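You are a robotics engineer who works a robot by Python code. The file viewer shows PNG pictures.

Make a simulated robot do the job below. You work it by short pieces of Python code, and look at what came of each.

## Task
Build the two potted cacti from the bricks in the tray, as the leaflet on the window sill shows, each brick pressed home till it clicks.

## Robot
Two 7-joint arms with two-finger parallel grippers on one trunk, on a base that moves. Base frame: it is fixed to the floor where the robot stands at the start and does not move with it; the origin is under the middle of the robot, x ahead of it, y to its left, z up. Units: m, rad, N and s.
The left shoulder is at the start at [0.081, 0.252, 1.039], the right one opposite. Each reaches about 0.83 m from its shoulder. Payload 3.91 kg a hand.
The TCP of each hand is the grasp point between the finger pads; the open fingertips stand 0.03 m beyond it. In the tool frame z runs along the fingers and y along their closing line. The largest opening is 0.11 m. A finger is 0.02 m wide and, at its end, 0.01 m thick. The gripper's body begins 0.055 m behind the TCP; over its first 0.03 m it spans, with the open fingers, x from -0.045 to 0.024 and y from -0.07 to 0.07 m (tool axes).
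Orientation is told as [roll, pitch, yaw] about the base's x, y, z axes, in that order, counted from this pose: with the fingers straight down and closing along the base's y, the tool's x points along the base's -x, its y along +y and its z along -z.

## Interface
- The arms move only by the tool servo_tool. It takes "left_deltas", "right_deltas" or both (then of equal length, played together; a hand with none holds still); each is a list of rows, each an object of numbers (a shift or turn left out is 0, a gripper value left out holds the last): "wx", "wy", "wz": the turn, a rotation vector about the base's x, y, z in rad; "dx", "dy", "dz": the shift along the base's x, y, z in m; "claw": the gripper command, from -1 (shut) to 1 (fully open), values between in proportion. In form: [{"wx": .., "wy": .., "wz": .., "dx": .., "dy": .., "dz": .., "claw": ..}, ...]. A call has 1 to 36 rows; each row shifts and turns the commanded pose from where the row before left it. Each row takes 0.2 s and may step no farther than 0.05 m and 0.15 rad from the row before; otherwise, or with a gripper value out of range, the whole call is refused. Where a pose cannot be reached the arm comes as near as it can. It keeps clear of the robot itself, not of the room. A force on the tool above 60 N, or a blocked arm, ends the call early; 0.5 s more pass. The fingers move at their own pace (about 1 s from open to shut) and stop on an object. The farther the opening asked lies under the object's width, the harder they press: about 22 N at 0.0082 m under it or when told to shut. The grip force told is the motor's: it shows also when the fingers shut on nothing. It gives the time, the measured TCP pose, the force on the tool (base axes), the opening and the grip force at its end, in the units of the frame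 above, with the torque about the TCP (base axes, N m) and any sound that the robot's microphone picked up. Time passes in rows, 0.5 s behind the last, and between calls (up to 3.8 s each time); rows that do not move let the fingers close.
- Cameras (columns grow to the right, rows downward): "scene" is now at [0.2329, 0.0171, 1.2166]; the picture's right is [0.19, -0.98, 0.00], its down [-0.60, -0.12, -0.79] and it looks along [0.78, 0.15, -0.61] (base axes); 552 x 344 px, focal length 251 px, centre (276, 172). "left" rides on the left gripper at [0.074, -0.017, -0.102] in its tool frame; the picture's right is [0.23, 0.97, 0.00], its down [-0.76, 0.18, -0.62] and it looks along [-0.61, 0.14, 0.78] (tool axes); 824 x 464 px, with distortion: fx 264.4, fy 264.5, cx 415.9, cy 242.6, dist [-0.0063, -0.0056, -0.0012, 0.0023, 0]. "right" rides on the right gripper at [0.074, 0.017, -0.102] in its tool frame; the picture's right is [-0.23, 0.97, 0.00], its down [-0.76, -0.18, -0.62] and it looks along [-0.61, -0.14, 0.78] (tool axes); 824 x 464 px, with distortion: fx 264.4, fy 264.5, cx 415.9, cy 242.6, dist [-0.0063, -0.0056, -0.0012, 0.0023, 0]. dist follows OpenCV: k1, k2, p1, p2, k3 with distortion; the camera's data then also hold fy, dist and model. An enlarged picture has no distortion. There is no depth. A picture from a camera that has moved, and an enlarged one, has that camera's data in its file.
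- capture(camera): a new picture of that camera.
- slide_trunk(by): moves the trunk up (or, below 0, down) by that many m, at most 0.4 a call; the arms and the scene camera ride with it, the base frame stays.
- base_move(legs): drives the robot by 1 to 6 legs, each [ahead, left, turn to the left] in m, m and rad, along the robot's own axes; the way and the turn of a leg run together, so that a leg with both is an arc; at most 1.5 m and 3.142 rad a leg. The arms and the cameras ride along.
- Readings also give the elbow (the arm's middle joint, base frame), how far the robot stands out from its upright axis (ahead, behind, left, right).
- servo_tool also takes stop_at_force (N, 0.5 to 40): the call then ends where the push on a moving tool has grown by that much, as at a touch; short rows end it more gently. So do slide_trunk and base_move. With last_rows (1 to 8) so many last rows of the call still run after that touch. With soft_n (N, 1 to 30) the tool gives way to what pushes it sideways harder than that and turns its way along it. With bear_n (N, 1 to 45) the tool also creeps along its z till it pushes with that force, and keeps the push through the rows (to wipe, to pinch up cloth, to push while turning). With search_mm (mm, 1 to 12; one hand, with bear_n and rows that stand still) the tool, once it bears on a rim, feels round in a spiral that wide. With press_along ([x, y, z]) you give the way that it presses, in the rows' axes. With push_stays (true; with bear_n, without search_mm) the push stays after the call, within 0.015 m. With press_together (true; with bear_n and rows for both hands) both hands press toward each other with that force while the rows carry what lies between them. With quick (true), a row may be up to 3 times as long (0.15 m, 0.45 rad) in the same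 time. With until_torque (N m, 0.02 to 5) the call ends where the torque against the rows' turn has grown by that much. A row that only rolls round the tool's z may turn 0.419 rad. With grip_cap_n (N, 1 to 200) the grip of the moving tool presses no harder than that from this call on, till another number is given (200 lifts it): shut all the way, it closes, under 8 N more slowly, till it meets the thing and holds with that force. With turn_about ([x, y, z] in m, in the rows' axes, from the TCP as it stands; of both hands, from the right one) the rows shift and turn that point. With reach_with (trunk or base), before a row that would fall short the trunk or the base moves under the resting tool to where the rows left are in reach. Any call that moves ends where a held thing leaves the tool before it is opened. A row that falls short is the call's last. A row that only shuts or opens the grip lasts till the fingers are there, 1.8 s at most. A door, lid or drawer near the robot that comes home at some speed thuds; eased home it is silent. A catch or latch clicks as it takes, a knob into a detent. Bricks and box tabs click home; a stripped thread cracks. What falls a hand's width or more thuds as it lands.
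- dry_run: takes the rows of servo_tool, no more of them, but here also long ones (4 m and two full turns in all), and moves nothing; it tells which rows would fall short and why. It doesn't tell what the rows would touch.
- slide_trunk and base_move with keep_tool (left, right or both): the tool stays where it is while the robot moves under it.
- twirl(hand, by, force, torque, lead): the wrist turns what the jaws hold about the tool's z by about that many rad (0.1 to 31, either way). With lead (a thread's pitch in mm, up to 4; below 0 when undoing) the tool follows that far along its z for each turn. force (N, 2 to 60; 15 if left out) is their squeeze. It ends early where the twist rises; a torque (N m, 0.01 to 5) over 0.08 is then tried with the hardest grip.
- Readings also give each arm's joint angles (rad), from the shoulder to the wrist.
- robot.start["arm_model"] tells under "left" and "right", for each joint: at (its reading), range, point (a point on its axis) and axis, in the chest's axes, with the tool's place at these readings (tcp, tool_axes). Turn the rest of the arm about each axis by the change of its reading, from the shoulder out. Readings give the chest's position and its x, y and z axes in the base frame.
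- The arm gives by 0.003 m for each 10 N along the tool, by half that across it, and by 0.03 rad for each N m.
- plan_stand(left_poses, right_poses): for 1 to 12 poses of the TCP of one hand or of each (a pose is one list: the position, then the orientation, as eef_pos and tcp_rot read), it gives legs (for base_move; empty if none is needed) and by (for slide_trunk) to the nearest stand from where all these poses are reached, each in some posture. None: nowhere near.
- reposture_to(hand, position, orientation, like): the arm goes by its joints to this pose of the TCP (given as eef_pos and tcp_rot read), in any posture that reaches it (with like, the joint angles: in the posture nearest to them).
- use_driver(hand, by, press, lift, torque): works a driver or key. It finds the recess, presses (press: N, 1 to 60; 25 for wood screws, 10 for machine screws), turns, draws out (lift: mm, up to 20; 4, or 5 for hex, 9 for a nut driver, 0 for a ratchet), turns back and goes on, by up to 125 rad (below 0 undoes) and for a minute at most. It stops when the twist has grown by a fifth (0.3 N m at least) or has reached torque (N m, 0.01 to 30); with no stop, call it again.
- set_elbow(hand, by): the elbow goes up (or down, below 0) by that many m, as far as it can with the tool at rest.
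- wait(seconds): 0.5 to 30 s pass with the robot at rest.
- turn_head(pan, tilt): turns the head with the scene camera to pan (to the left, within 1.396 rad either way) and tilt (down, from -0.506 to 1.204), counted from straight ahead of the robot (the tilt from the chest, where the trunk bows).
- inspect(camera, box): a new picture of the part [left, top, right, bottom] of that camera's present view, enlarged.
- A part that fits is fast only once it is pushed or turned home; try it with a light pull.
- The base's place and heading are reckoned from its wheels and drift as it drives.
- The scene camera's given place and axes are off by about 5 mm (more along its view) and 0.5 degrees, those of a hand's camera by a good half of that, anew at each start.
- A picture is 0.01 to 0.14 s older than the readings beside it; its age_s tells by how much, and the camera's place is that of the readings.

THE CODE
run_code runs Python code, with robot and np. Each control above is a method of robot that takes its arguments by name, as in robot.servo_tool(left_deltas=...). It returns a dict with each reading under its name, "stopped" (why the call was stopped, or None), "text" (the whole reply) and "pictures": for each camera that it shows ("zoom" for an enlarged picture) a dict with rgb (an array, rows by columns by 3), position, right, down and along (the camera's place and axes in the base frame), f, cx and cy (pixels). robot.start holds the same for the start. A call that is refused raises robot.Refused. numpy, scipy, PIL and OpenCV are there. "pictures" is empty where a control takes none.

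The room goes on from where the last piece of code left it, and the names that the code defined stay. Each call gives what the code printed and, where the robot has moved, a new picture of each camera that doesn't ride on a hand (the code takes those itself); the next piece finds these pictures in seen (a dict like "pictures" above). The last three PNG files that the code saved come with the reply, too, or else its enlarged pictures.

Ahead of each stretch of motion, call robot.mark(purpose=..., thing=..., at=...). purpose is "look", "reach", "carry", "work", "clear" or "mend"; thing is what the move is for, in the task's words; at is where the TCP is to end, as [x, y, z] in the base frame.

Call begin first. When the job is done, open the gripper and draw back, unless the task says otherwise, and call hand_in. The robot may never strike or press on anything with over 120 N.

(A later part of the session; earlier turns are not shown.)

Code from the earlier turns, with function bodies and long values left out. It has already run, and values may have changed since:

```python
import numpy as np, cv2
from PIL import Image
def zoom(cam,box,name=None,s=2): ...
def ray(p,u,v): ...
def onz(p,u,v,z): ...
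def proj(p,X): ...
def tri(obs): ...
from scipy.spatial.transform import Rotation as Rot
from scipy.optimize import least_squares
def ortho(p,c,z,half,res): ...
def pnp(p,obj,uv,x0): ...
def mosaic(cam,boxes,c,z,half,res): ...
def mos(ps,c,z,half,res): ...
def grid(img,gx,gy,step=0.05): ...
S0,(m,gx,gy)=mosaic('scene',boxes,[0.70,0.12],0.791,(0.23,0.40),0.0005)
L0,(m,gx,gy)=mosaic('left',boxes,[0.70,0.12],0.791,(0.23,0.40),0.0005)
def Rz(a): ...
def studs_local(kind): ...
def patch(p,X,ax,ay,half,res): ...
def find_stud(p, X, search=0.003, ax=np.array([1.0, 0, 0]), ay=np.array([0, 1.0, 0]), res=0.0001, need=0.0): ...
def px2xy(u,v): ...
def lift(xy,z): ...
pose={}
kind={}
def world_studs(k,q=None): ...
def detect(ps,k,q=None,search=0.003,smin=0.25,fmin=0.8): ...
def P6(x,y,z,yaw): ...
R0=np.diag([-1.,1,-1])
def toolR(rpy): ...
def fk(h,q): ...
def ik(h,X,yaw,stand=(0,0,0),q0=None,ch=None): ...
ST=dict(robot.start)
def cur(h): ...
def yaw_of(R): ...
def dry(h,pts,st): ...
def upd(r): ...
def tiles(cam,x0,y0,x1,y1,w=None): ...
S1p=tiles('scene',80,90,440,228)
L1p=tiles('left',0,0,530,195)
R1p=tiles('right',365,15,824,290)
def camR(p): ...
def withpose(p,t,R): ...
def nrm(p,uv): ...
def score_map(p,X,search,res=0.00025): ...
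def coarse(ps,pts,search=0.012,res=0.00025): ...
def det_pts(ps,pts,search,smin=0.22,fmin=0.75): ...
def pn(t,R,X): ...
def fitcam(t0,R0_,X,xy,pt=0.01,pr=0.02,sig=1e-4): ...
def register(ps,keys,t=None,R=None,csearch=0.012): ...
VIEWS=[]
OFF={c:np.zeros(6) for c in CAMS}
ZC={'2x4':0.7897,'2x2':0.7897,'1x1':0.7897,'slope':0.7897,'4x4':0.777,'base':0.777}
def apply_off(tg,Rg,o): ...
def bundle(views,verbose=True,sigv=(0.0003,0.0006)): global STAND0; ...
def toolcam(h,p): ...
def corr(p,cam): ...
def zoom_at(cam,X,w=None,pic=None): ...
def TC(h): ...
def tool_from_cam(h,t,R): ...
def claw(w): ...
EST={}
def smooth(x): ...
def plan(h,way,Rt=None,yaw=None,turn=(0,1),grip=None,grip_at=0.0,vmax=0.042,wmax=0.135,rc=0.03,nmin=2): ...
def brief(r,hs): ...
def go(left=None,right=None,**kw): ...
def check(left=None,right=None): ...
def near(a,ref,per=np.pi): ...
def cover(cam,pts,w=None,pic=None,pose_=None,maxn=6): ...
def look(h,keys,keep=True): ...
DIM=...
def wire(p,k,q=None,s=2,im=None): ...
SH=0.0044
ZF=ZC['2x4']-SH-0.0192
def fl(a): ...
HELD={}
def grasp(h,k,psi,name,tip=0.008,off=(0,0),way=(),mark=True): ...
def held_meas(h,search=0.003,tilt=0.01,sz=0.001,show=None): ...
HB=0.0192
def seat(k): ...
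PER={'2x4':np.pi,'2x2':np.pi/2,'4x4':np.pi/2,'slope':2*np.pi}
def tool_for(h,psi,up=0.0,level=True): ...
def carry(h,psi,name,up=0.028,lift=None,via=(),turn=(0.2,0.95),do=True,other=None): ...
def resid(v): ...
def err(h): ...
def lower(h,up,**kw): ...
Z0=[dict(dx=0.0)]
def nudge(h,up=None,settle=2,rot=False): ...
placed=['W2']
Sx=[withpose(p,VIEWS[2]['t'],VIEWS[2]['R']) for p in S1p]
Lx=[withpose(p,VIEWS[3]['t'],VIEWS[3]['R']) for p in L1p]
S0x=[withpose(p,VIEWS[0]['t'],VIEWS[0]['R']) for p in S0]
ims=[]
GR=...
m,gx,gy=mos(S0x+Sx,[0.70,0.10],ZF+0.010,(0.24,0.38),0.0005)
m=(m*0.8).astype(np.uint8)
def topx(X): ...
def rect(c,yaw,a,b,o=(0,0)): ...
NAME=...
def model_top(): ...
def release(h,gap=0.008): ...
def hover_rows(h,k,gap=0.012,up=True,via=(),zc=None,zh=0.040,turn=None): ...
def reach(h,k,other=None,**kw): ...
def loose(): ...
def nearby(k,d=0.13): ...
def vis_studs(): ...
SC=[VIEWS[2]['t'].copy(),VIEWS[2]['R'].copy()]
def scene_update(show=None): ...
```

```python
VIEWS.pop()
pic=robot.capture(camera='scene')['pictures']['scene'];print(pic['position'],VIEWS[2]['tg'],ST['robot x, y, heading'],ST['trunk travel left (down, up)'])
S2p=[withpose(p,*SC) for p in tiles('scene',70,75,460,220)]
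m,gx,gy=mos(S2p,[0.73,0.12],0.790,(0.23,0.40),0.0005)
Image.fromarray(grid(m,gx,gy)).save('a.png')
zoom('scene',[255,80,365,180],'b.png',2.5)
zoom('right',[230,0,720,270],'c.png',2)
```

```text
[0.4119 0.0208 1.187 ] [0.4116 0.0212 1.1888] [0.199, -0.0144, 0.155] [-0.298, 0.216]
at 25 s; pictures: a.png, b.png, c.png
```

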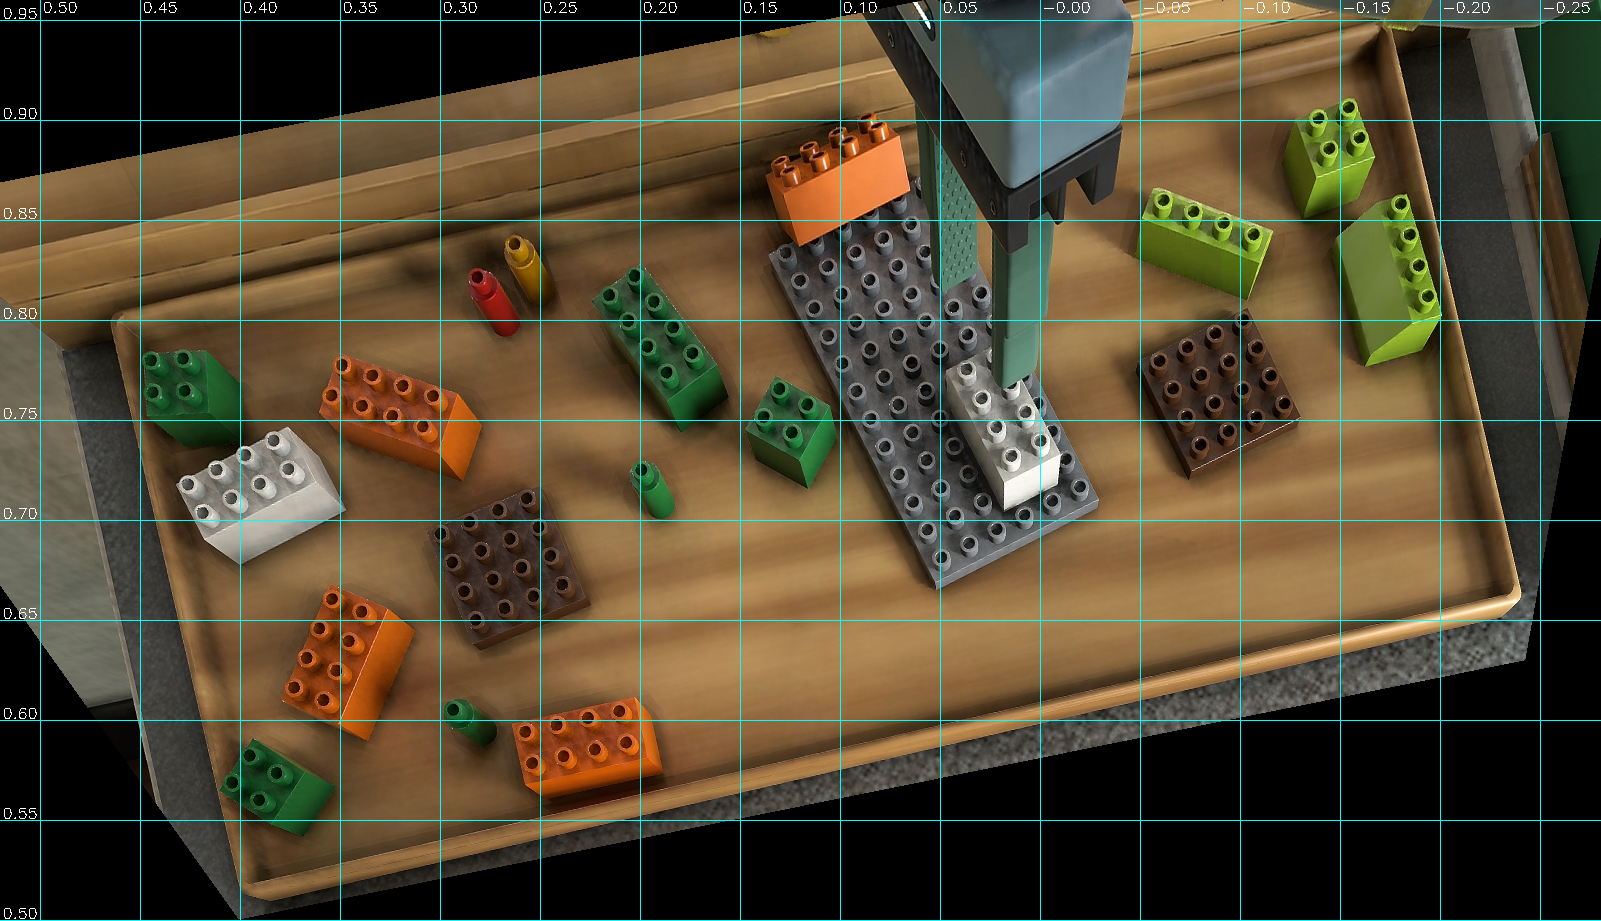

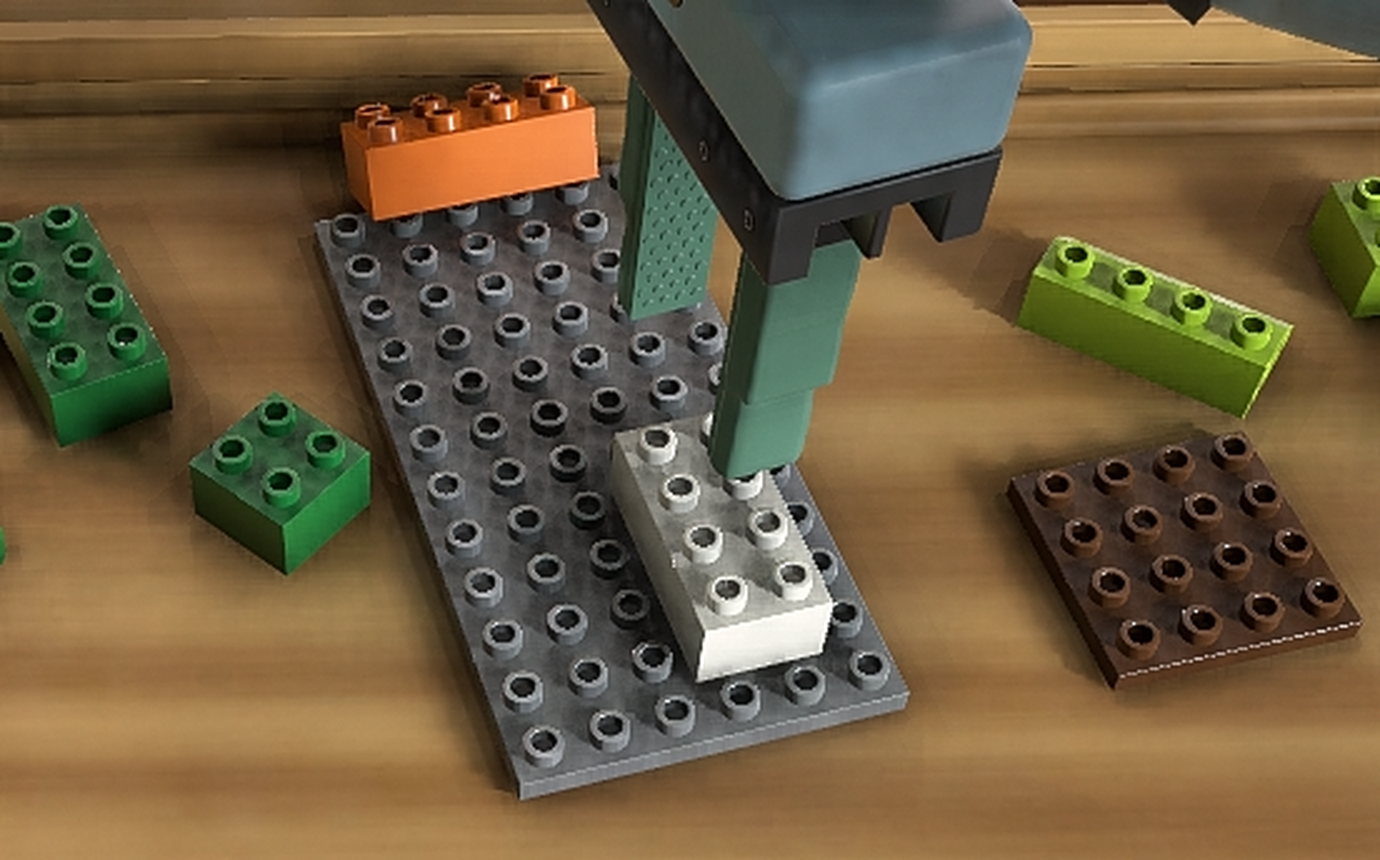

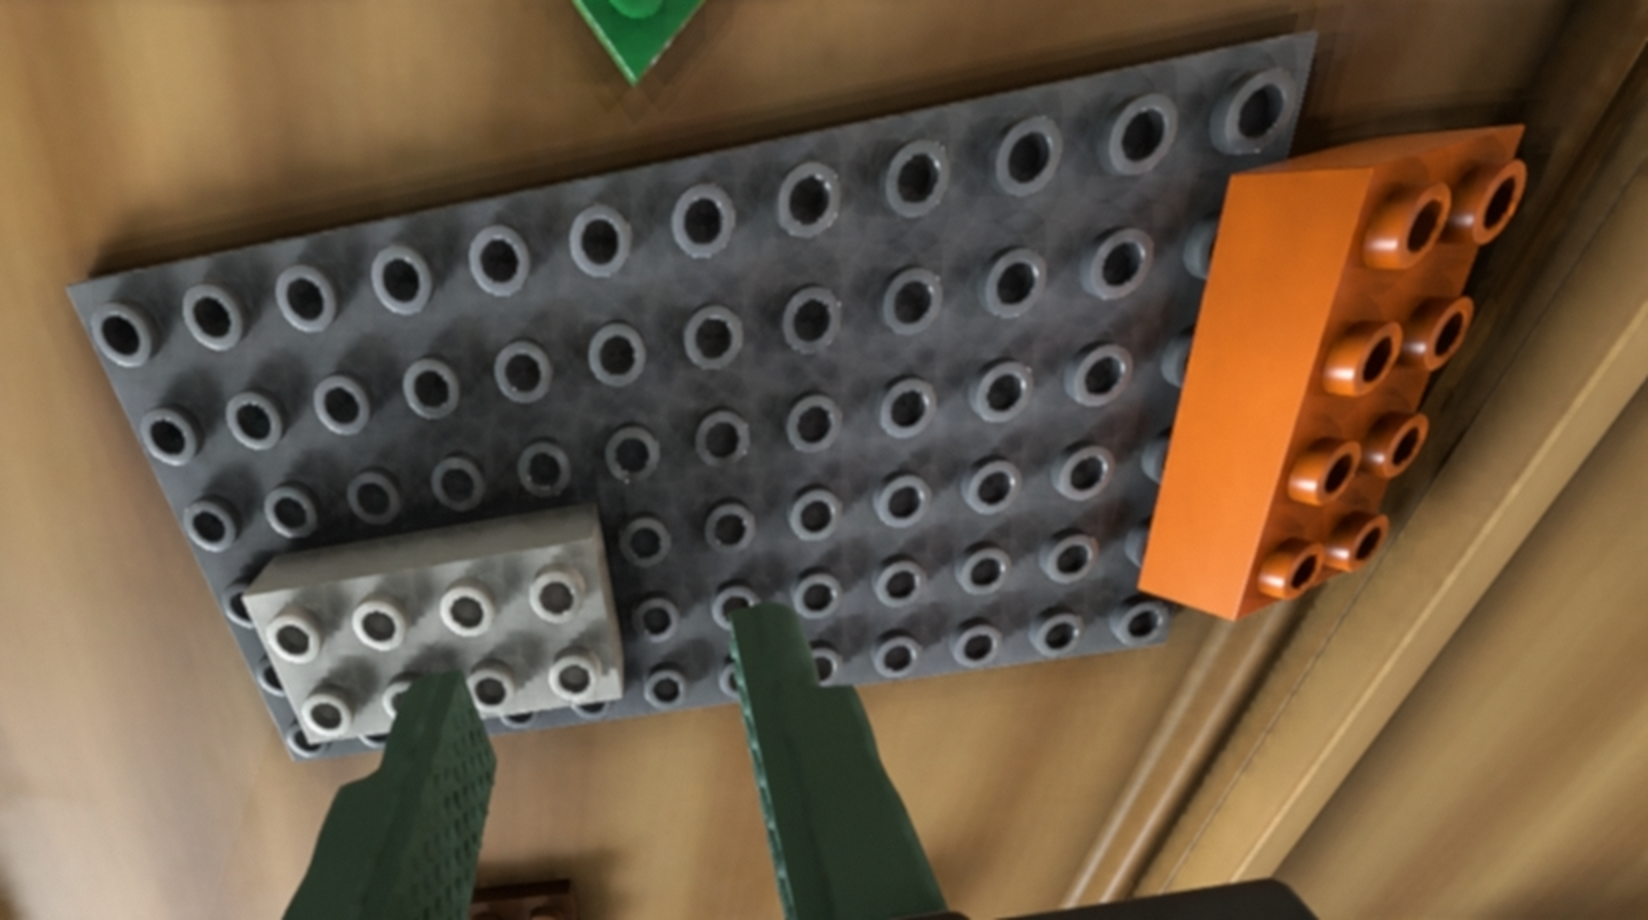

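```python
OLD={k:pose[k].copy() for k in pose}
# keep old views for calibration under old names
for v in VIEWS: v['obs']=[((k if k.endswith('_0') else k+'_0',i),xy) for (k,i),xy in v['obs']]
for k in list(pose): pose[k+'_0']=pose[k].copy();kind[k+'_0']=kind[k]
pose['W2_0']=np.array([0.6576,-0.1466,ZC['2x4'],-1.7291])
def loose(): return [k for k in pose if k!='base' and '_' not in k and k not in placed and k not in [H['k'] for H in HELD.values()]]
def px2(u,v): return np.array([0.96-v*0.0005,0.52-u*0.0005])
ini={'O1':((526,732),(626,741)),'O2':((294,687),(361,611)),'O3':((342,365),(422,427)),'W1':((187,484),(288,469)),'G8':((609,295),(692,353)),'Ga':((250,755),(258,799)),'Gb':((151,360),(183,390)),'Gc':((779,389),(791,432)),'Li':((1318,118),(1358,137)),'B1':((441,533),(562,584)),'B2':((1159,361),(1284,403)),'S1':((1253,234),(1162,200)),'S2':((1400,203),(1427,296)),'Rg1':((453,710),),'Rg2':((642,469),),'Rr':((477,276),),'Ry':((515,244),),'base':((785,252),(1080,487))}
cam=SC[0]+[0,0,-0.002]
def lift2(xy,z): X=np.array([xy[0],xy[1],0.790]);return SC[0]+(X-SC[0])*(z-cam[2])/(0.790-SC[0][2])+[0,0,-0.002]
for k,a in ini.items():
    z=ZC[kind[k]];A=lift2(px2(*a[0]),z)
    if len(a)==1: pose[k]=np.r_[A,0];continue
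    B=lift2(px2(*a[1]),z);sl=studs_local(kind[k]);best=None
    for l0,l1 in ([(sl[0],sl[-1])] if kind[k]=='slope' else [(sl[0],sl[-1]),(sl[0]*[1,-1,1],sl[-1]*[1,-1,1])]):
        yaw=np.arctan2(*(B-A)[[1,0]])-np.arctan2(*(l1-l0)[[1,0]]);per=PER.get(kind[k],np.pi)
        c=(A+B)/2-Rz(yaw)@(l0+l1)/2;dy=near(yaw-OLD[k][3],0,per)
        if best is None or abs(dy)<abs(best[0]): best=(dy,c)
    pose[k]=np.r_[best[1],OLD[k][3]+best[0]]
keys=list(ini)
S2raw=tiles('scene',70,75,460,220);L2p=tiles('left',0,0,560,235)
R2p=cover('right',np.vstack([world_studs(k) for k in('base','B2','Gc')]))
NEW=[]
for cam_,ps in(('scene',S2raw),('left',L2p),('right',R2p)):
    t,R=apply_off(ps[0]['position'],camR(ps[0]),OFF[cam_])
    v=register(ps,keys if cam_!='right' else ['base','B2'],t,R,csearch=0.005);v.update(cam=cam_,stand=1);NEW.append(v)
VIEWS+=NEW;bundle(VIEWS,sigv=(0.0007,0.002))
for k in keys: print(k,np.round(pose[k],4),np.round((pose[k]-OLD[k])*1e3,0))
```

```text
coarse [ 0.0005  -0.00025  0.     ] n 151 med err mm 0.1681227227531279 max 1.0988706129737864
coarse [0.00175 0.00025 0.     ] n 121 med err mm 0.2554273118622278 max 5.384095205796223
coarse [-0.001   -0.00075  0.     ] n 57 med err mm 0.07169360876055339 max 2.1664680379788415
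scene [-4.82  0.7   0.44  0.4  -1.55  5.94] +- [0.66 0.52 0.55 1.18 1.42 1.52]
left [-0.42  1.48  2.5  -3.71  3.52  0.8 ] +- [0.24 0.23 0.34 1.14 1.26 1.34]
right [ 3.31 -1.36  4.26 -1.98 -3.29  1.93] +- [0.21 0.2  0.32 0.91 1.12 1.21]
stand0 [ 0.18 -0.56 -0.14 -0.56  0.24  3.24]
{'2x4': np.float64(0.79004), '2x2': np.float64(0.79005), '1x1': np.float64(0.79002), 'slope': np.float64(0.79005), '4x4': np.float64(0.77722), 'base': np.float64(0.77721)} 0.37
scene 188 med 0.039 max 0.15 [ 0.03 -0.28 -0.47 -0.34 -0.25 -0.88]
left 154 med 0.035 max 0.10 [ 0.02 -0.2   0.58 -0.26 -0.91 -0.18]
scene 184 med 0.026 max 0.09 [-0.02  0.2   0.11 -0.41  0.4   0.31]
left 114 med 0.039 max 0.11 [-0.09 -0.85 -0.99  1.08  0.4   0.66]
right 92 med 0.041 max 7.45 [ 0.04 -1.13 -0.43 -0.82 -0.71  0.62]
right 84 med 0.032 max 0.16 [-0.98  0.43  0.66  5.65 -1.87 -2.49]
right 61 med 0.023 max 1.12 [ 0.55 -1.5  -0.54 -2.35  0.46  0.45]
right 55 med 0.064 max 1.47 [ 1.47 -0.3   0.01  0.36  1.54  2.23]
scene 151 med 0.030 max 1.10 [-0.1   0.09  0.37  0.74 -0.22  0.86]
left 121 med 0.041 max 3.20 [-0.1  -0.26 -1.08  0.52  0.72  1.06]
right 57 med 0.051 max 2.07 [ 0.72  0.58 -0.86 -0.38  1.67  1.65]
O1 [ 0.5911  0.2312  0.79   -1.3568] [ 27.  11.  -0. 141.]
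O2 [ 0.635   0.3548  0.79   -0.4061] [23. 12. -0. 48.]
O3 [ 0.7616  0.3275  0.79   -1.8995] [24. 16. -0. 46.]
W1 [ 0.7213  0.3994  0.79   -1.0975] [ 20.  14.  -0. -56.]
G8 [ 0.7968  0.1937  0.79   -2.5038] [30. 16. -0.  3.]
Ga [ 0.5712  0.3914  0.79   -3.7188] [ 39.  21.  -0. -45.]
Gb [ 0.7719  0.4346  0.79   -3.0893] [17. 15. -0. 22.]
Gc [ 0.7535  0.1266  0.79   -3.6503] [ 26.  29.  -0. -85.]
Li [ 0.8937 -0.1491  0.79   -2.7981] [34. 17. -0. 18.]
B1 [ 0.6886  0.2761  0.7772 -2.7542] [24. 13. -0. 13.]
B2 [ 0.7786 -0.0945  0.7772 -2.6883] [31. 14. -0. 21.]
S1 [ 0.8568 -0.087   0.7901  1.2045] [30. 15. -0.  8.]
S2 [ 0.8305 -0.1788  0.7901 -2.8584] [37. 16. -0. 15.]
Rg1 [0.6049 0.2923 0.79   0.    ] [24. 11. -0.  0.]
Rg2 [0.7241 0.1985 0.79   0.    ] [27. 15. -0.  0.]
Rr [0.8205 0.2801 0.79   0.    ] [31. 18. -0.  0.]
Ry [0.837  0.2615 0.79   0.    ] [ 6. 14. -0.  0.]
base [ 0.7855  0.054   0.7772 -2.6717] [ 84.  52.  -0. 288.]
at 25 s; pictures: 278_zoom.png, 279_zoom.png, 280_zoom.png
```

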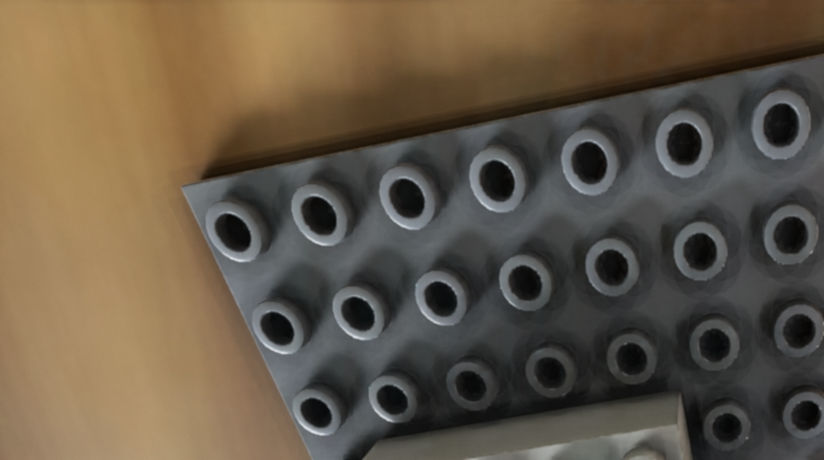

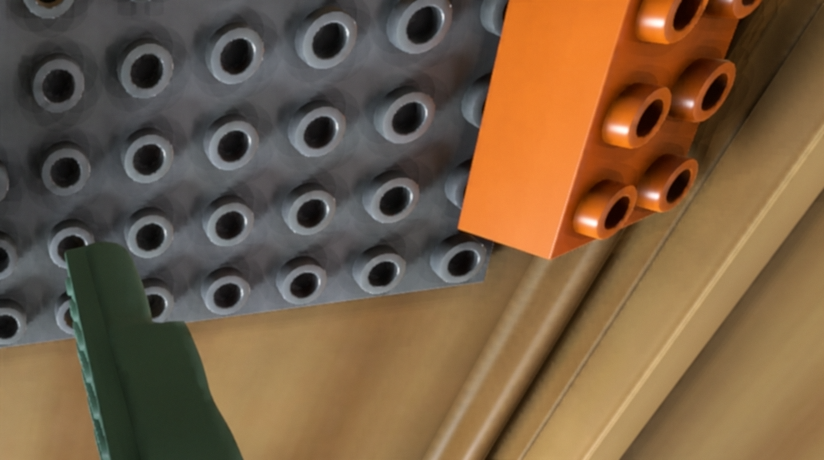

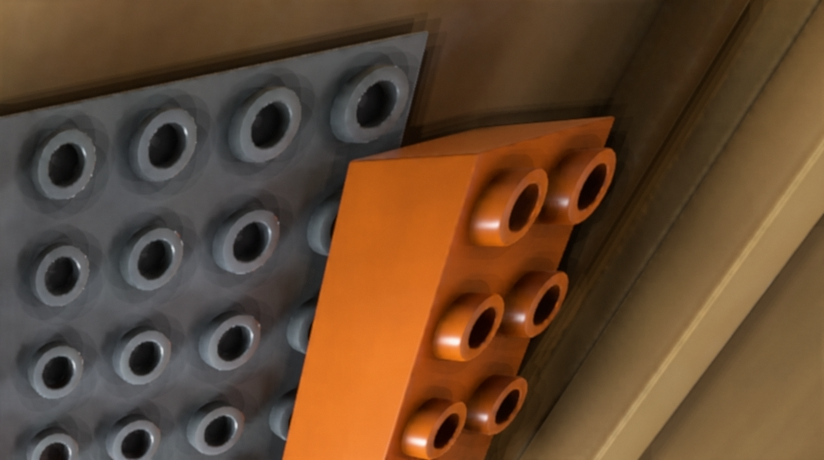

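```python
SC=[NEW[0]['t'].copy(),NEW[0]['R'].copy()];SCg=NEW[0]['tg'].copy()
EST['left']=tool_from_cam('left',NEW[1]['t'],NEW[1]['R']);EST['right']=tool_from_cam('right',NEW[2]['t'],NEW[2]['R'])
Sx=[withpose(p,*SC) for p in S2raw];Lx=[withpose(p,NEW[1]['t'],NEW[1]['R']) for p in L2p];Rx=[withpose(p,NEW[2]['t'],NEW[2]['R']) for p in R2p]
def fit6(groups,k,t,R,search=0.004,smin=0.15):
    L=studs_local(kind[k])
    for s in(search,0.0015):
        O=[]
        for ps in groups:
            for i,X in enumerate(L@R.T+t):
                c=[(f[2],nrm(p,f[1])) for p in ps for f in [find_stud(p,X,s,R[:,0],R[:,1])] if f and f[2]>smin and f[3]>0.65]
                if c: O.append((ps[0]['position'],camR(ps[0]),i,max(c,key=lambda a:a[0])[1]))
        def f(q):
            Rq=Rot.from_rotvec(q[3:]).as_matrix()@R
            return np.r_[np.concatenate([(pn(a,A,(Rq@L[i]+t+q[:3])[None])[0]-xy)*np.linalg.norm(t-a)/1e-4 for a,A,i,xy in O]),q[:3]/0.01,q[3:]/0.2]
        r=least_squares(f,np.zeros(6),loss='cauchy',f_scale=3,x_scale=1e-3);t=t+r.x[:3];R=Rot.from_rotvec(r.x[3:]).as_matrix()@R
    return t,R,len(O),np.round(np.median(np.abs(r.fun[:-6]))*0.1,3)
s=seat('W2');t,R,n,e=fit6([Sx,Rx,Lx],'W2',s[:3],Rz(s[3]));print('W2 vs seat',np.round(Rz(s[3]).T@(t-s[:3])*1e3,2),np.round(Rot.from_matrix(Rz(s[3]).T@R).as_rotvec(),4),n,e)
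# O4 from hand-picked studs
A=onz(Sx[0],0,0,0)
zz=withpose(zoom('scene',[255,80,365,180]),*SC);zr=withpose(zoom('right',[230,0,720,270]),NEW[2]['t'],NEW[2]['R'])
pa=[tri([(zz,a[0]/2.5,a[1]/2.5),(zr,b[0]/2,b[1]/2)])[0] for a,b in(((384,124),(1426,224)),((560,93),(1303,569)),((371,111),(1502,201)),((541,81),(1372,541)))]
print(np.round(pa,4))
L=studs_local('2x4')[[0,6,1,7]];c=np.mean(pa,0);Ro=Rot.align_vectors(np.array(pa)-c,L*[1,1,1])[0].as_matrix()
if Ro[2,2]<0: Ro=Ro@np.diag([1,-1,-1])
t,R,n,e=fit6([Sx,Rx,Lx],'O4',c,Ro,0.002);print('O4',t,Rot.from_matrix(R).as_euler('xyz'),n,e)
print(np.round(np.array([[x*.032,y*.016,-SH-HB] for x in(-1,1) for y in(-1,1)])@R.T+t,4),ZF)
a=seen['scene']['rgb'];b=withpose(S1p[0],VIEWS[2]['t'],VIEWS[2]['R'])
S1x=[withpose(p,VIEWS[2]['t'],VIEWS[2]['R']) for p in S1p]
m0,gx,gy=mos(S0x+S1x,[0.74,0.12],ZF+0.010,(0.26,0.42),0.001);m1,gx,gy=mos(Sx,[0.74,0.12],ZF+0.010,(0.26,0.42),0.001)
Image.fromarray(np.hstack([grid(m0,gx,gy),grid(m1,gx,gy)])).save('a.png')
```

```text
W2 vs seat [-0.24  0.03  0.28] [ 0.002  -0.0108  0.0016] 22 0.02
[[0.8654 0.1232 0.7965]
 [0.8887 0.0793 0.7945]
 [0.8789 0.1298 0.7888]
 [0.9036 0.0862 0.786 ]]
O4 [0.88104513 0.10435038 0.79487507] [-0.45709894 -0.00623594 -1.11173792] 24 0.051
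[[0.8447 0.122  0.7806]
 [0.8705 0.1346 0.7664]
 [0.8731 0.0646 0.781 ]
 [0.8988 0.0773 0.7668]] 0.7665493530953623
at 25 s; pictures: a.png
```

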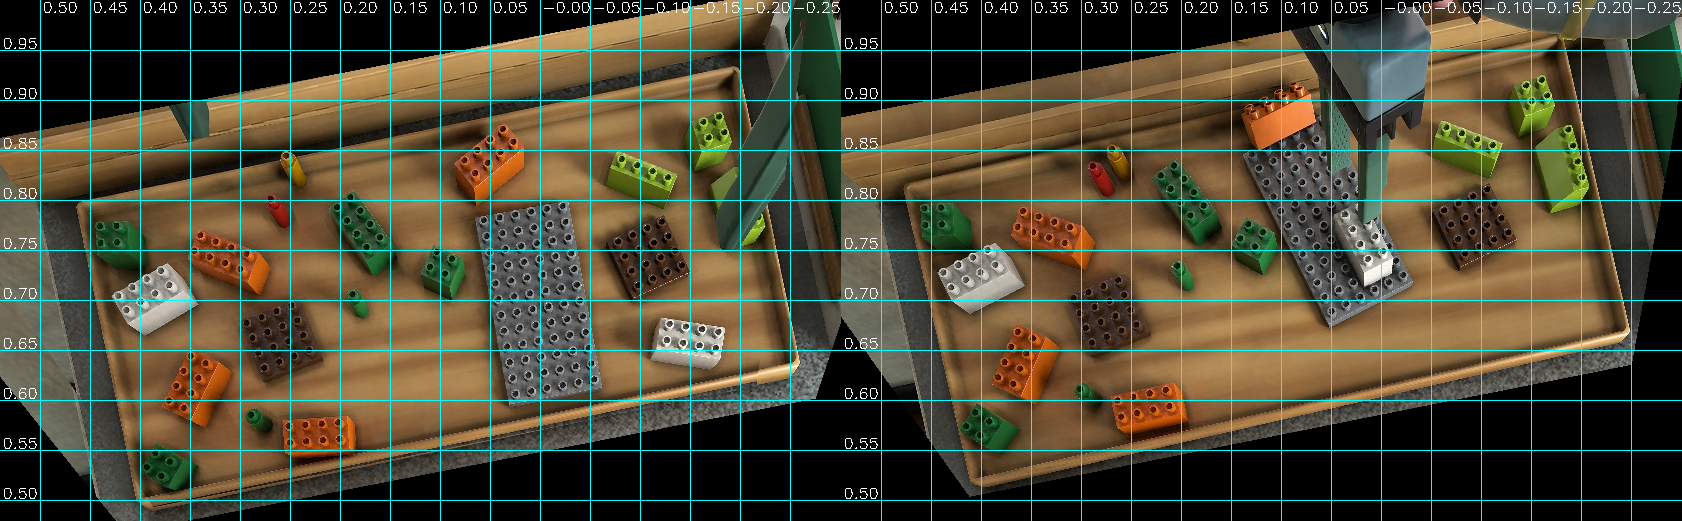

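```python
pose['O4']=np.array([0.8775,0.1026,0.800,-1.1117]);pose['W2']=seat('W2')
def plan(h,way,Rt=None,yaw=None,turn=(0,1),vmax=0.044,vs=0.014,ve=0.010,wmax=0.14,rc=0.02,nmin=1):
    p0,Rs=EST[h];pts=[p0]+[np.array(w,float) for w in way];C=[pts[0]]
    for i in range(1,len(pts)-1):
        a,b,c=pts[i-1],pts[i],pts[i+1];la,lc=np.linalg.norm(a-b),np.linalg.norm(c-b)
        ra=min(rc if i==1 else rc*2,la*0.5);rb=min(rc if i==len(pts)-2 and len(pts)>3 else rc*2,lc*0.5)
        A=b+(a-b)/la*ra;B=b+(c-b)/lc*rb
        C+=[(1-s)**2*A+2*s*(1-s)*b+s*s*B for s in np.linspace(0,1,9)]
    C.append(pts[-1]);C=np.array(C);s=np.r_[0,np.cumsum(np.linalg.norm(np.diff(C,axis=0),axis=1))]+np.arange(len(C))*1e-9;L=s[-1]
    if Rt is None: Rt=Rs if yaw is None else Rz(yaw)@R0
    w=Rot.from_matrix(Rt@Rs.T).as_rotvec()
    f=np.linspace(0,1,401);X=np.stack([np.interp(f*L,s,C[:,k]) for k in range(3)],1)
    g=np.clip((f-turn[0])/(turn[1]-turn[0]),0,1);g=0.6*g+0.4*smooth(g)
    fm=(f[1:]+f[:-1])/2*L;v=np.minimum(vmax,np.minimum(np.sqrt(vs**2+0.016*fm),np.sqrt(ve**2+0.016*(L-fm))))
    cost=np.maximum(np.linalg.norm(np.diff(X,axis=0),axis=1)/v,np.diff(g)*np.linalg.norm(w)/wmax)+1e-9;T=np.r_[0,np.cumsum(cost)]
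    n=max(nmin,int(np.ceil(T[-1])));ff=np.interp(np.linspace(0,T[-1],n+1),T,f)
    Xs=np.stack([np.interp(ff,f,X[:,k]) for k in range(3)],1);gs=np.interp(ff,f,g);rows=[]
    for i in range(n):
        d=Xs[i+1]-Xs[i];ww=w*(gs[i+1]-gs[i]);rows.append(dict(dx=float(d[0]),dy=float(d[1]),dz=float(d[2]),wx=float(ww[0]),wy=float(ww[1]),wz=float(ww[2])))
    return rows
def with_claw(h,rows,w,zmin):
    """the opening changes only two rows after the TCP's aim has passed above zmin"""
    z=EST[h][0][2];i0=0 if z>=zmin else None
    for i,r in enumerate(rows):
        z+=r.get('dz',0)
        if i0 is None and z>=zmin: i0=i+3
    rows=[dict(r) for r in rows]
    while len(rows)<=i0: rows.append(dict(dx=0.0))
    rows[i0]['claw']=claw(w);return rows
def sdist(k,X):
    q=pose[k];a,b,c=DIM[kind[k]];l=(X-q[:3])@Rz(q[3]);hz=(c+SH)/2
    dz=np.abs(l[:,2]+hz)-hz
    d=np.stack([np.hypot(l[:,0],l[:,1])-0.008,dz],1) if kind[k]=='1x1' else np.stack([np.abs(l[:,0])-a/2,np.abs(l[:,1])-b/2,dz],1)
    return np.linalg.norm(np.maximum(d,0),axis=1)+np.minimum(d.max(1),0)
def finger_pts(w):
    out=[[x,s*(w/2+y),z] for s in(-1,1) for x in(-.01,-.005,0,.005,.01) for z,th in((.03,.010),(.02,.010),(.008,.010),(.0,.015),(-.02,.016),(-.04,.018)) for y in(0,th/2,th)]
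    out+=[[x,y,-0.055] for x in np.linspace(-.045,.024,6) for y in np.linspace(-.07,.07,10)]
    return np.array(out)
def sweep(h,rows,skip=(),show=True):
    p,R=EST[h];w=ST[h+'_width'];wc=[]
    for r in rows: w=(r['claw']+1)*0.055 if 'claw' in r and r['claw']>-1 else w;wc.append(w)
    res={};H=HELD.get(h);hp=np.zeros((0,3))
    if H:
        a,b,c=DIM[kind[H['k']]];hp=np.array([[x*a/2,y*b/2,-SH-z*c] for x in np.linspace(-1,1,7) for y in np.linspace(-1,1,5) for z in(0,1)])
        if kind[H['k']]=='1x1': hp=np.array([[.008*np.cos(t),.008*np.sin(t),-SH-z*c] for t in np.arange(12)*np.pi/6 for z in(0,1)])
        hp=hp@H['R'].T+H['t']
    ks=[k for k in pose if '_' not in k and k not in skip and k not in [x['k'] for x in HELD.values()]];w0=ST[h+'_width']
    for i,r in enumerate(rows):
        ws={wc[min(i+2,len(rows)-1)],wc[i],wc[i-3] if i>=3 else w0};T=np.vstack([finger_pts(x) for x in ws]+[hp])
        for _ in range(4):
            p=p+np.array([r.get('dx',0),r.get('dy',0),r.get('dz',0)])/4;R=Rot.from_rotvec(np.array([r.get('wx',0),r.get('wy',0),r.get('wz',0)])/4).as_matrix()@R
            X=T@R.T+p
            for k in ks:
                if np.linalg.norm(pose[k][:2]-p[:2])<0.2:
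                    d=sdist(k,X).min()
                    if k not in res or d<res[k][0]: res[k]=(d,i)
    low=sorted(res.items(),key=lambda a:a[1][0])[:4]
    if show: print(h,len(rows),'rows; clearance mm',[(k,round(d*1e3,1),i) for k,(d,i) in low])
    return low[0][1][0] if low else 1
def safe_go(mark=None,lim=0.0015,skip=(),kw={},**a):
    for h,x in a.items():
        t=robot.dry_run(**{h+'_deltas':x})['text'];c=sweep(h,x,skip)
        if 'every row' not in t or c<lim: raise RuntimeError('not run: %s %s %s'%(h,t,c))
    if mark: robot.mark(purpose=mark[0],thing=mark[1],at=fl(mark[2]))
    return go(**a,**kw)
h='right';s=seat('W2');psi=near(s[3]+np.pi/2,-1.1);tgt=np.r_[s[:2],s[2]+0.03+0.014]
rows=with_claw(h,plan(h,[(EST[h][0]+tgt)/2+[0,0,0.008],tgt],yaw=psi),0.076,0)+Z0
safe_go(mark=('mend','white 2x4 brick',np.r_[s[:2],s[2]-SH-HB+0.038]),right=rows)
def look_model(h,rad=0.075,k=None,w=None):
    ids,pts=vis_studs();c=EST[h][0];sel=np.linalg.norm(pts[:,:2]-c[:2],axis=1)<rad;pts=pts[sel];ids=[a for a,b in zip(ids,sel) if b]
    pic=robot.capture(camera=h)['pictures'][h];t,R=apply_off(pic['position'],camR(pic),OFF[h])
    # drop studs hidden by the held piece or the fingers
    ps=cover(h,pts,w=w or 230,pic=pic,maxn=5)
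    t=t-coarse([withpose(p,t,R) for p in ps],pts[::2],0.007);Rg=R.copy()
    for search,sig in((0.003,4e-4),(0.0012,1e-4)):
        D=det_pts([withpose(p,t,R) for p in ps],pts,search,smin=0.15,fmin=0.7)
        t,R,e=fitcam(t,R,pts[[a[0] for a in D]],np.array([a[1] for a in D]),sig=sig,pr=0.01)
    p,Rt=tool_from_cam(h,t,R);by={}
    for a,x in zip(D,e): by.setdefault(ids[a[0]][0],[]).append(x*1e3)
    print('n',len(D),{k:(len(x),round(float(np.median(x)),2)) for k,x in by.items()},'tool',np.round(p,4),'minus expected mm',np.round((p-EST[h][0])*1e3,2),np.round(Rot.from_matrix(Rt@EST[h][1].T).as_rotvec()*1e3,1),'minus reading',np.round((p-cur(h)[0])*1e3,2))
    EST[h]=(p,Rt);return [withpose(x,t,R) for x in ps]
ps=look_model('right');Image.fromarray(robot.capture(camera='right')['pictures']['right']['rgb']).save('a.png')
```

```text
right 4 rows; clearance mm [('W2', np.float64(14.0), 2), ('base', np.float64(33.2), 2), ('O4', np.float64(59.7), 0), ('Gc', np.float64(66.2), 2)]
t=26.3 | stopped=None | right pos [0.7501, 0.0173, 0.8398] rot [-0.004, 0.005, -1.099] F [0.6, 0.1, 0.0] T [0.02, 0.04, 0.01] w 0.076 g 0.0 | right joints allow a turn about the tool's z of: [3.84, -2.269]
n 37 {'base': (29, 0.1), 'W2': (8, 0.09)} tool [0.7494 0.0176 0.8394] minus expected mm [-0.59 -0.44 -1.02] [ 2.1 -4.3  2.2] minus reading [-0.72  0.26 -0.41]
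at 26 s; pictures: scene, a.png
```

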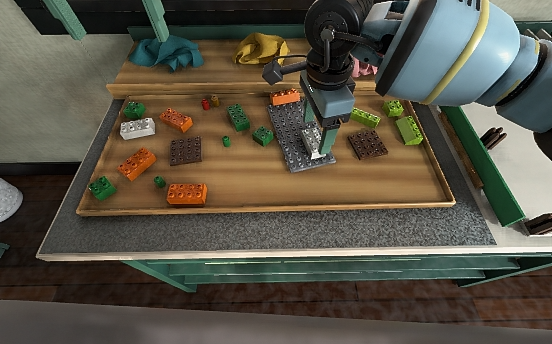

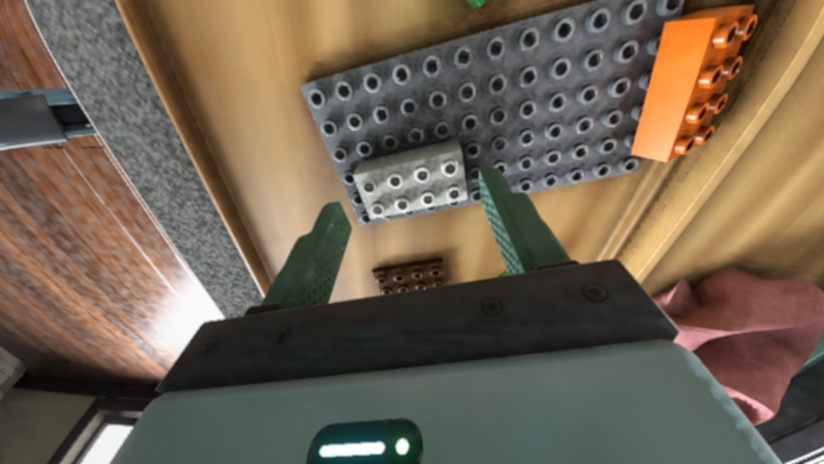

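```python
h='right';s=seat('W2');tgt=np.r_[s[:2],s[2]-SH-HB+0.0385]
rows=plan(h,[tgt],yaw=psi,turn=(0,0.6))+Z0
safe_go(mark=('mend','white 2x4 brick',tgt),right=rows+[dict(claw=-1.0)])
p,R=EST[h];HELD[h]=dict(k='W2',t=R.T@(s[:3]-p)*[1,0,1],R=R.T@Rz(s[3]))
r=go(right=Z0*4,bear_n=25)
```

```text
right 4 rows; clearance mm [('base', np.float64(4.1), 1), ('W2', np.float64(5.7), 0), ('Gc', np.float64(63.0), 1), ('B2', np.float64(71.0), 1)]
t=28.0 | stopped=None | right pos [0.751, 0.017, 0.8114] rot [-0.005, -0.002, -1.097] F [0.8, -0.8, 0.3] T [-0.01, 0.0, 0.0] w 0.0626 g 21.6 | right joints allow a turn about the tool's z of: [3.84, -2.269]
t=29.0 | stopped=None | right pos [0.7508, 0.017, 0.8109] rot [0.0, -0.004, -1.097] F [-2.8, -4.9, 25.1] T [-0.1, 0.11, -0.03] w 0.0626 g 21.9 | right joints allow a turn about the tool's z of: [3.84, -2.269] | heard: click
at 29 s; pictures: scene
```

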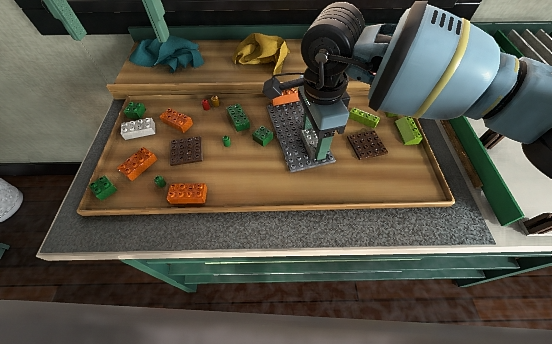

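```python
print(r['text'])
r=go(right=[dict(dz=0.0012),dict(dz=0.0013)]+Z0*2)
def plate6(groups,ids=None):
    ids,pts=vis_studs();b=pose['base'];O=[]
    for ps in groups:
        d=coarse(ps,pts[::3],0.006)
        for i,xy,X,sc in det_pts(ps,pts+d,0.002): O.append((ps[0]['position'],camR(ps[0]),i,xy))
    L=pts-b[:3]
    def f(q):
        Rq=Rot.from_rotvec(q[3:]).as_matrix()
        return np.r_[np.concatenate([(pn(a,A,(Rq@L[i]+b[:3]+q[:3])[None])[0]-xy)*np.linalg.norm(b[:3]-a)/1e-4 for a,A,i,xy in O]),q[:3]/0.01,q[3:]/0.1]
    r=least_squares(f,np.zeros(6),loss='cauchy',f_scale=3,x_scale=1e-3);print('plate shift mm, turn mrad',np.round(r.x*1e3,1),len(O));return r.x
ids,pts=vis_studs()
gS=[withpose(p,*SC) for p in cover('scene',pts,w=100,pose_=SC,maxn=3)];gL=[withpose(p,NEW[1]['t'],NEW[1]['R']) for p in cover('left',pts,w=200,maxn=3)]
plate6([gS,gL])
```

```text
clock: 29.0
left_eef_pos: [0.71, 0.3092, 1.0246]
left_tcp_rot: [0.001, -0.001, 0.154]
left_contact_force: [0.8, -0.2, -0.4]
left_mean force: [-0.04, -0.06, -0.05]
left_ft_torque: [0.02, -0.01, -0.01]
left_width: 0.1098
left_grasp_force: 0.1
left_joint angles: [2.278, 0.667, -1.208, 1.506, -1.497, 2.012, -2.269]
left_elbow: [0.4832, 0.4706, 1.0808]
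right_eef_pos: [0.7508, 0.017, 0.8109]
right_tcp_rot: [0.0, -0.004, -1.097]
right_contact_force: [-2.8, -4.9, 25.1]
right_mean force: [-1.25, -2.39, 16.25]
right_ft_torque: [-0.1, 0.11, -0.03]
right_width: 0.0626
right_grasp_force: 21.9
right_joint angles: [2.004, 0.3, -1.463, 1.477, -1.724, 1.621, -0.724]
right_elbow: [0.6482, -0.273, 0.9907]
right joints allow a turn about the tool's z of: [3.84, -2.269]
trunk travel left (down, up): [-0.298, 0.216]
robot x, y, heading: [0.199, -0.0144, 0.155]
stands out: [0.612, 0.317, 0.513, 0.389]
chest position: [0.259, -0.0063, 1.0486]
chest axes: [[0.823, 0.1283, -0.5533], [-0.1539, 0.9881, 0.0001], [0.5468, 0.0851, 0.833]]
head pan, tilt: [0.049, 0.998]
heard: click
t=29.9 | stopped=None | right pos [0.7522, 0.0177, 0.811] rot [0.0, -0.004, -1.097] F [-2.6, -3.3, 18.5] T [-0.06, 0.04, 0.04] w 0.0626 g 21.7 | right joints allow a turn about the tool's z of: [3.84, -2.269]
plate shift mm, turn mrad [ 1.2 -0.  -0.2 -0.1  0.4  0. ] 109
at 30 s; pictures: scene, 299_zoom.png, 301_zoom.png, 302_zoom.png
```

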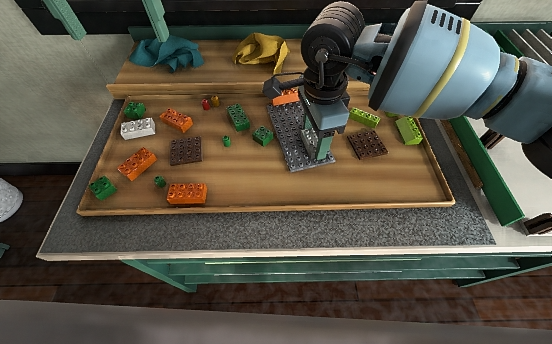

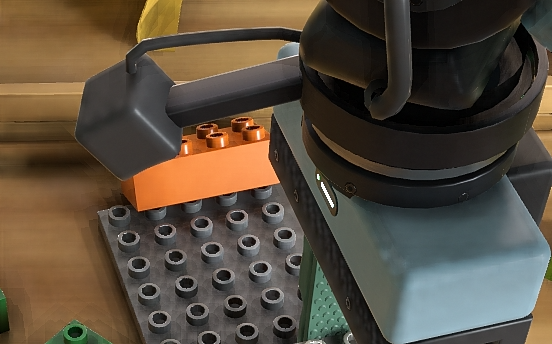

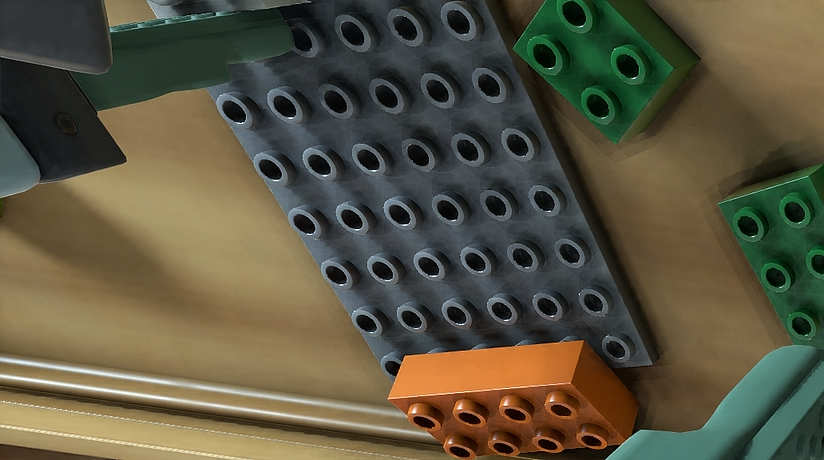

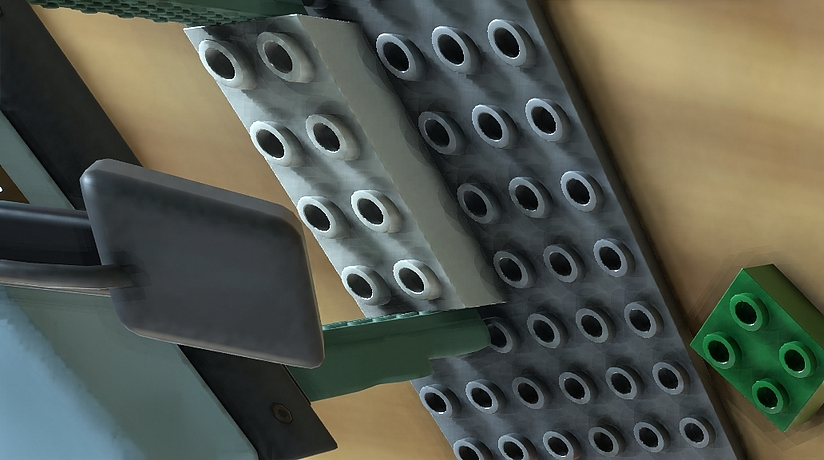

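```python
r=go(right=[dict(dz=0.0035),dict(dz=0.0035),dict(dz=0.0025)]+Z0*2)
gS=[withpose(p,*SC) for p in cover('scene',pts,w=100,pose_=SC,maxn=3)];gL=[withpose(p,NEW[1]['t'],NEW[1]['R']) for p in cover('left',pts,w=200,maxn=3)]
x6=plate6([gS,gL]);Image.fromarray(gL[0]['rgb']).save('a.png')
```

```text
t=31.0 | stopped=None | right pos [0.7524, 0.0175, 0.8113] rot [-0.002, -0.004, -1.097] F [-0.3, 1.5, -0.2] T [0.05, -0.14, 0.03] w 0.0626 g 21.8 | right joints allow a turn about the tool's z of: [3.84, -2.269]
plate shift mm, turn mrad [ 0.5 -0.5  0.5  0.7  1.6 -0.3] 110
at 31 s; pictures: scene, a.png
```

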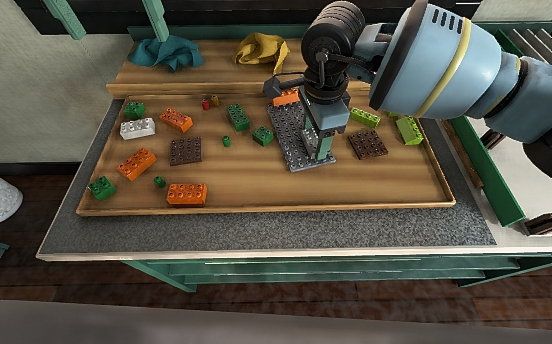

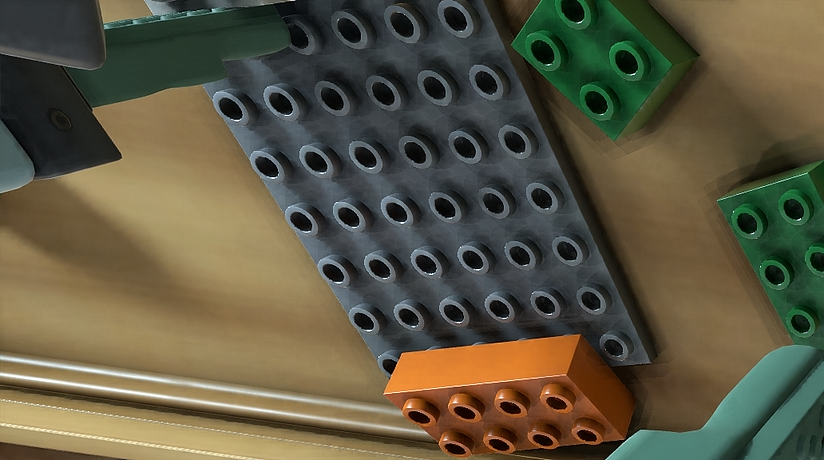

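```python
h='right';pose['base'][:2]+=x6[:2];s=seat('W2');EST[h]=cur(h)
b=pose['base'];newb=np.array([0.742,0.018,b[2],0.2-np.pi]);da=newb[3]-b[3];print(da)
p,R=EST[h];tgt=newb[:3]+Rz(da)@(p-b[:3]);mid=p+Rz(b[3])@[0.027,0,0]+[0,0,0.0015]
rows=plan(h,[mid,tgt+[0,0,0.001]],Rt=Rz(da)@R,turn=(0.4,1),vmax=0.008,wmax=0.07)+[dict(dz=-0.0015)]+Z0
print(robot.dry_run(right_deltas=rows)['text'],len(rows))
robot.mark(purpose='mend',thing='grey base plate',at=fl(tgt))
r=go(right=rows,stop_at_force=6)
zoom('scene',[255,80,375,200],'a.png',2.5)
```

```text
-0.26984849379884945
every row is in reach 10
t=33.9 | stopped=None | right pos [0.698, -0.0084, 0.8116] rot [0.0, -0.003, -1.366] F [0.4, 0.5, 3.3] T [-0.11, -0.17, 0.0] w 0.0626 g 22.0 | right joints allow a turn about the tool's z of: [3.316, -2.618]
at 34 s; pictures: scene, a.png
```

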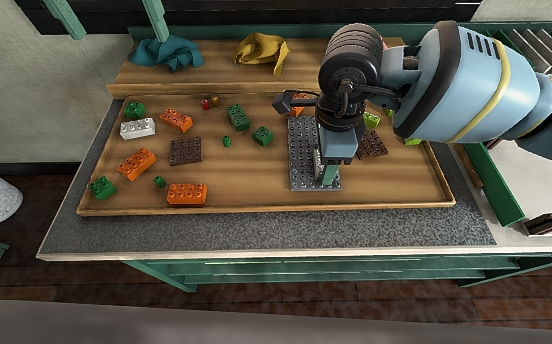

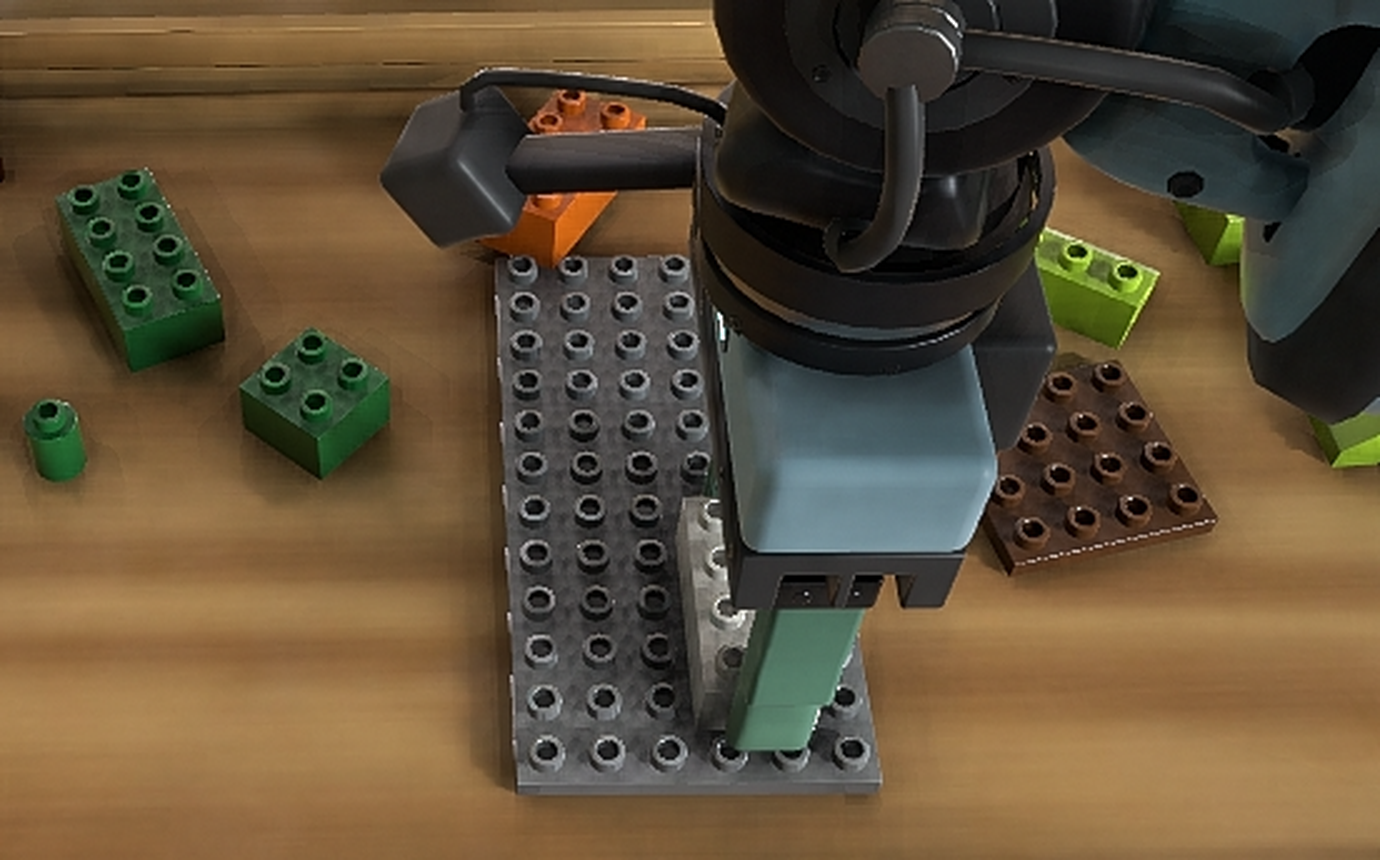

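```python
pose['base']=newb.copy();pose['W2']=seat('W2')
X=np.array([0.85,0.07,0.785])
zl=withpose(zoom_at('left',X,w=170),NEW[1]['t'],NEW[1]['R']);zr=zoom_at('right',X,w=260)
Image.fromarray(np.vstack([zl['rgb'],zr['rgb']])).save('a.png')
m,gx,gy=mos([zl],[0.86,0.07],0.794,(0.06,0.07),0.0002);Image.fromarray(grid(m,gx,gy,0.02)).save('b.png')
```

```text
at 34 s; pictures: a.png, b.png
```

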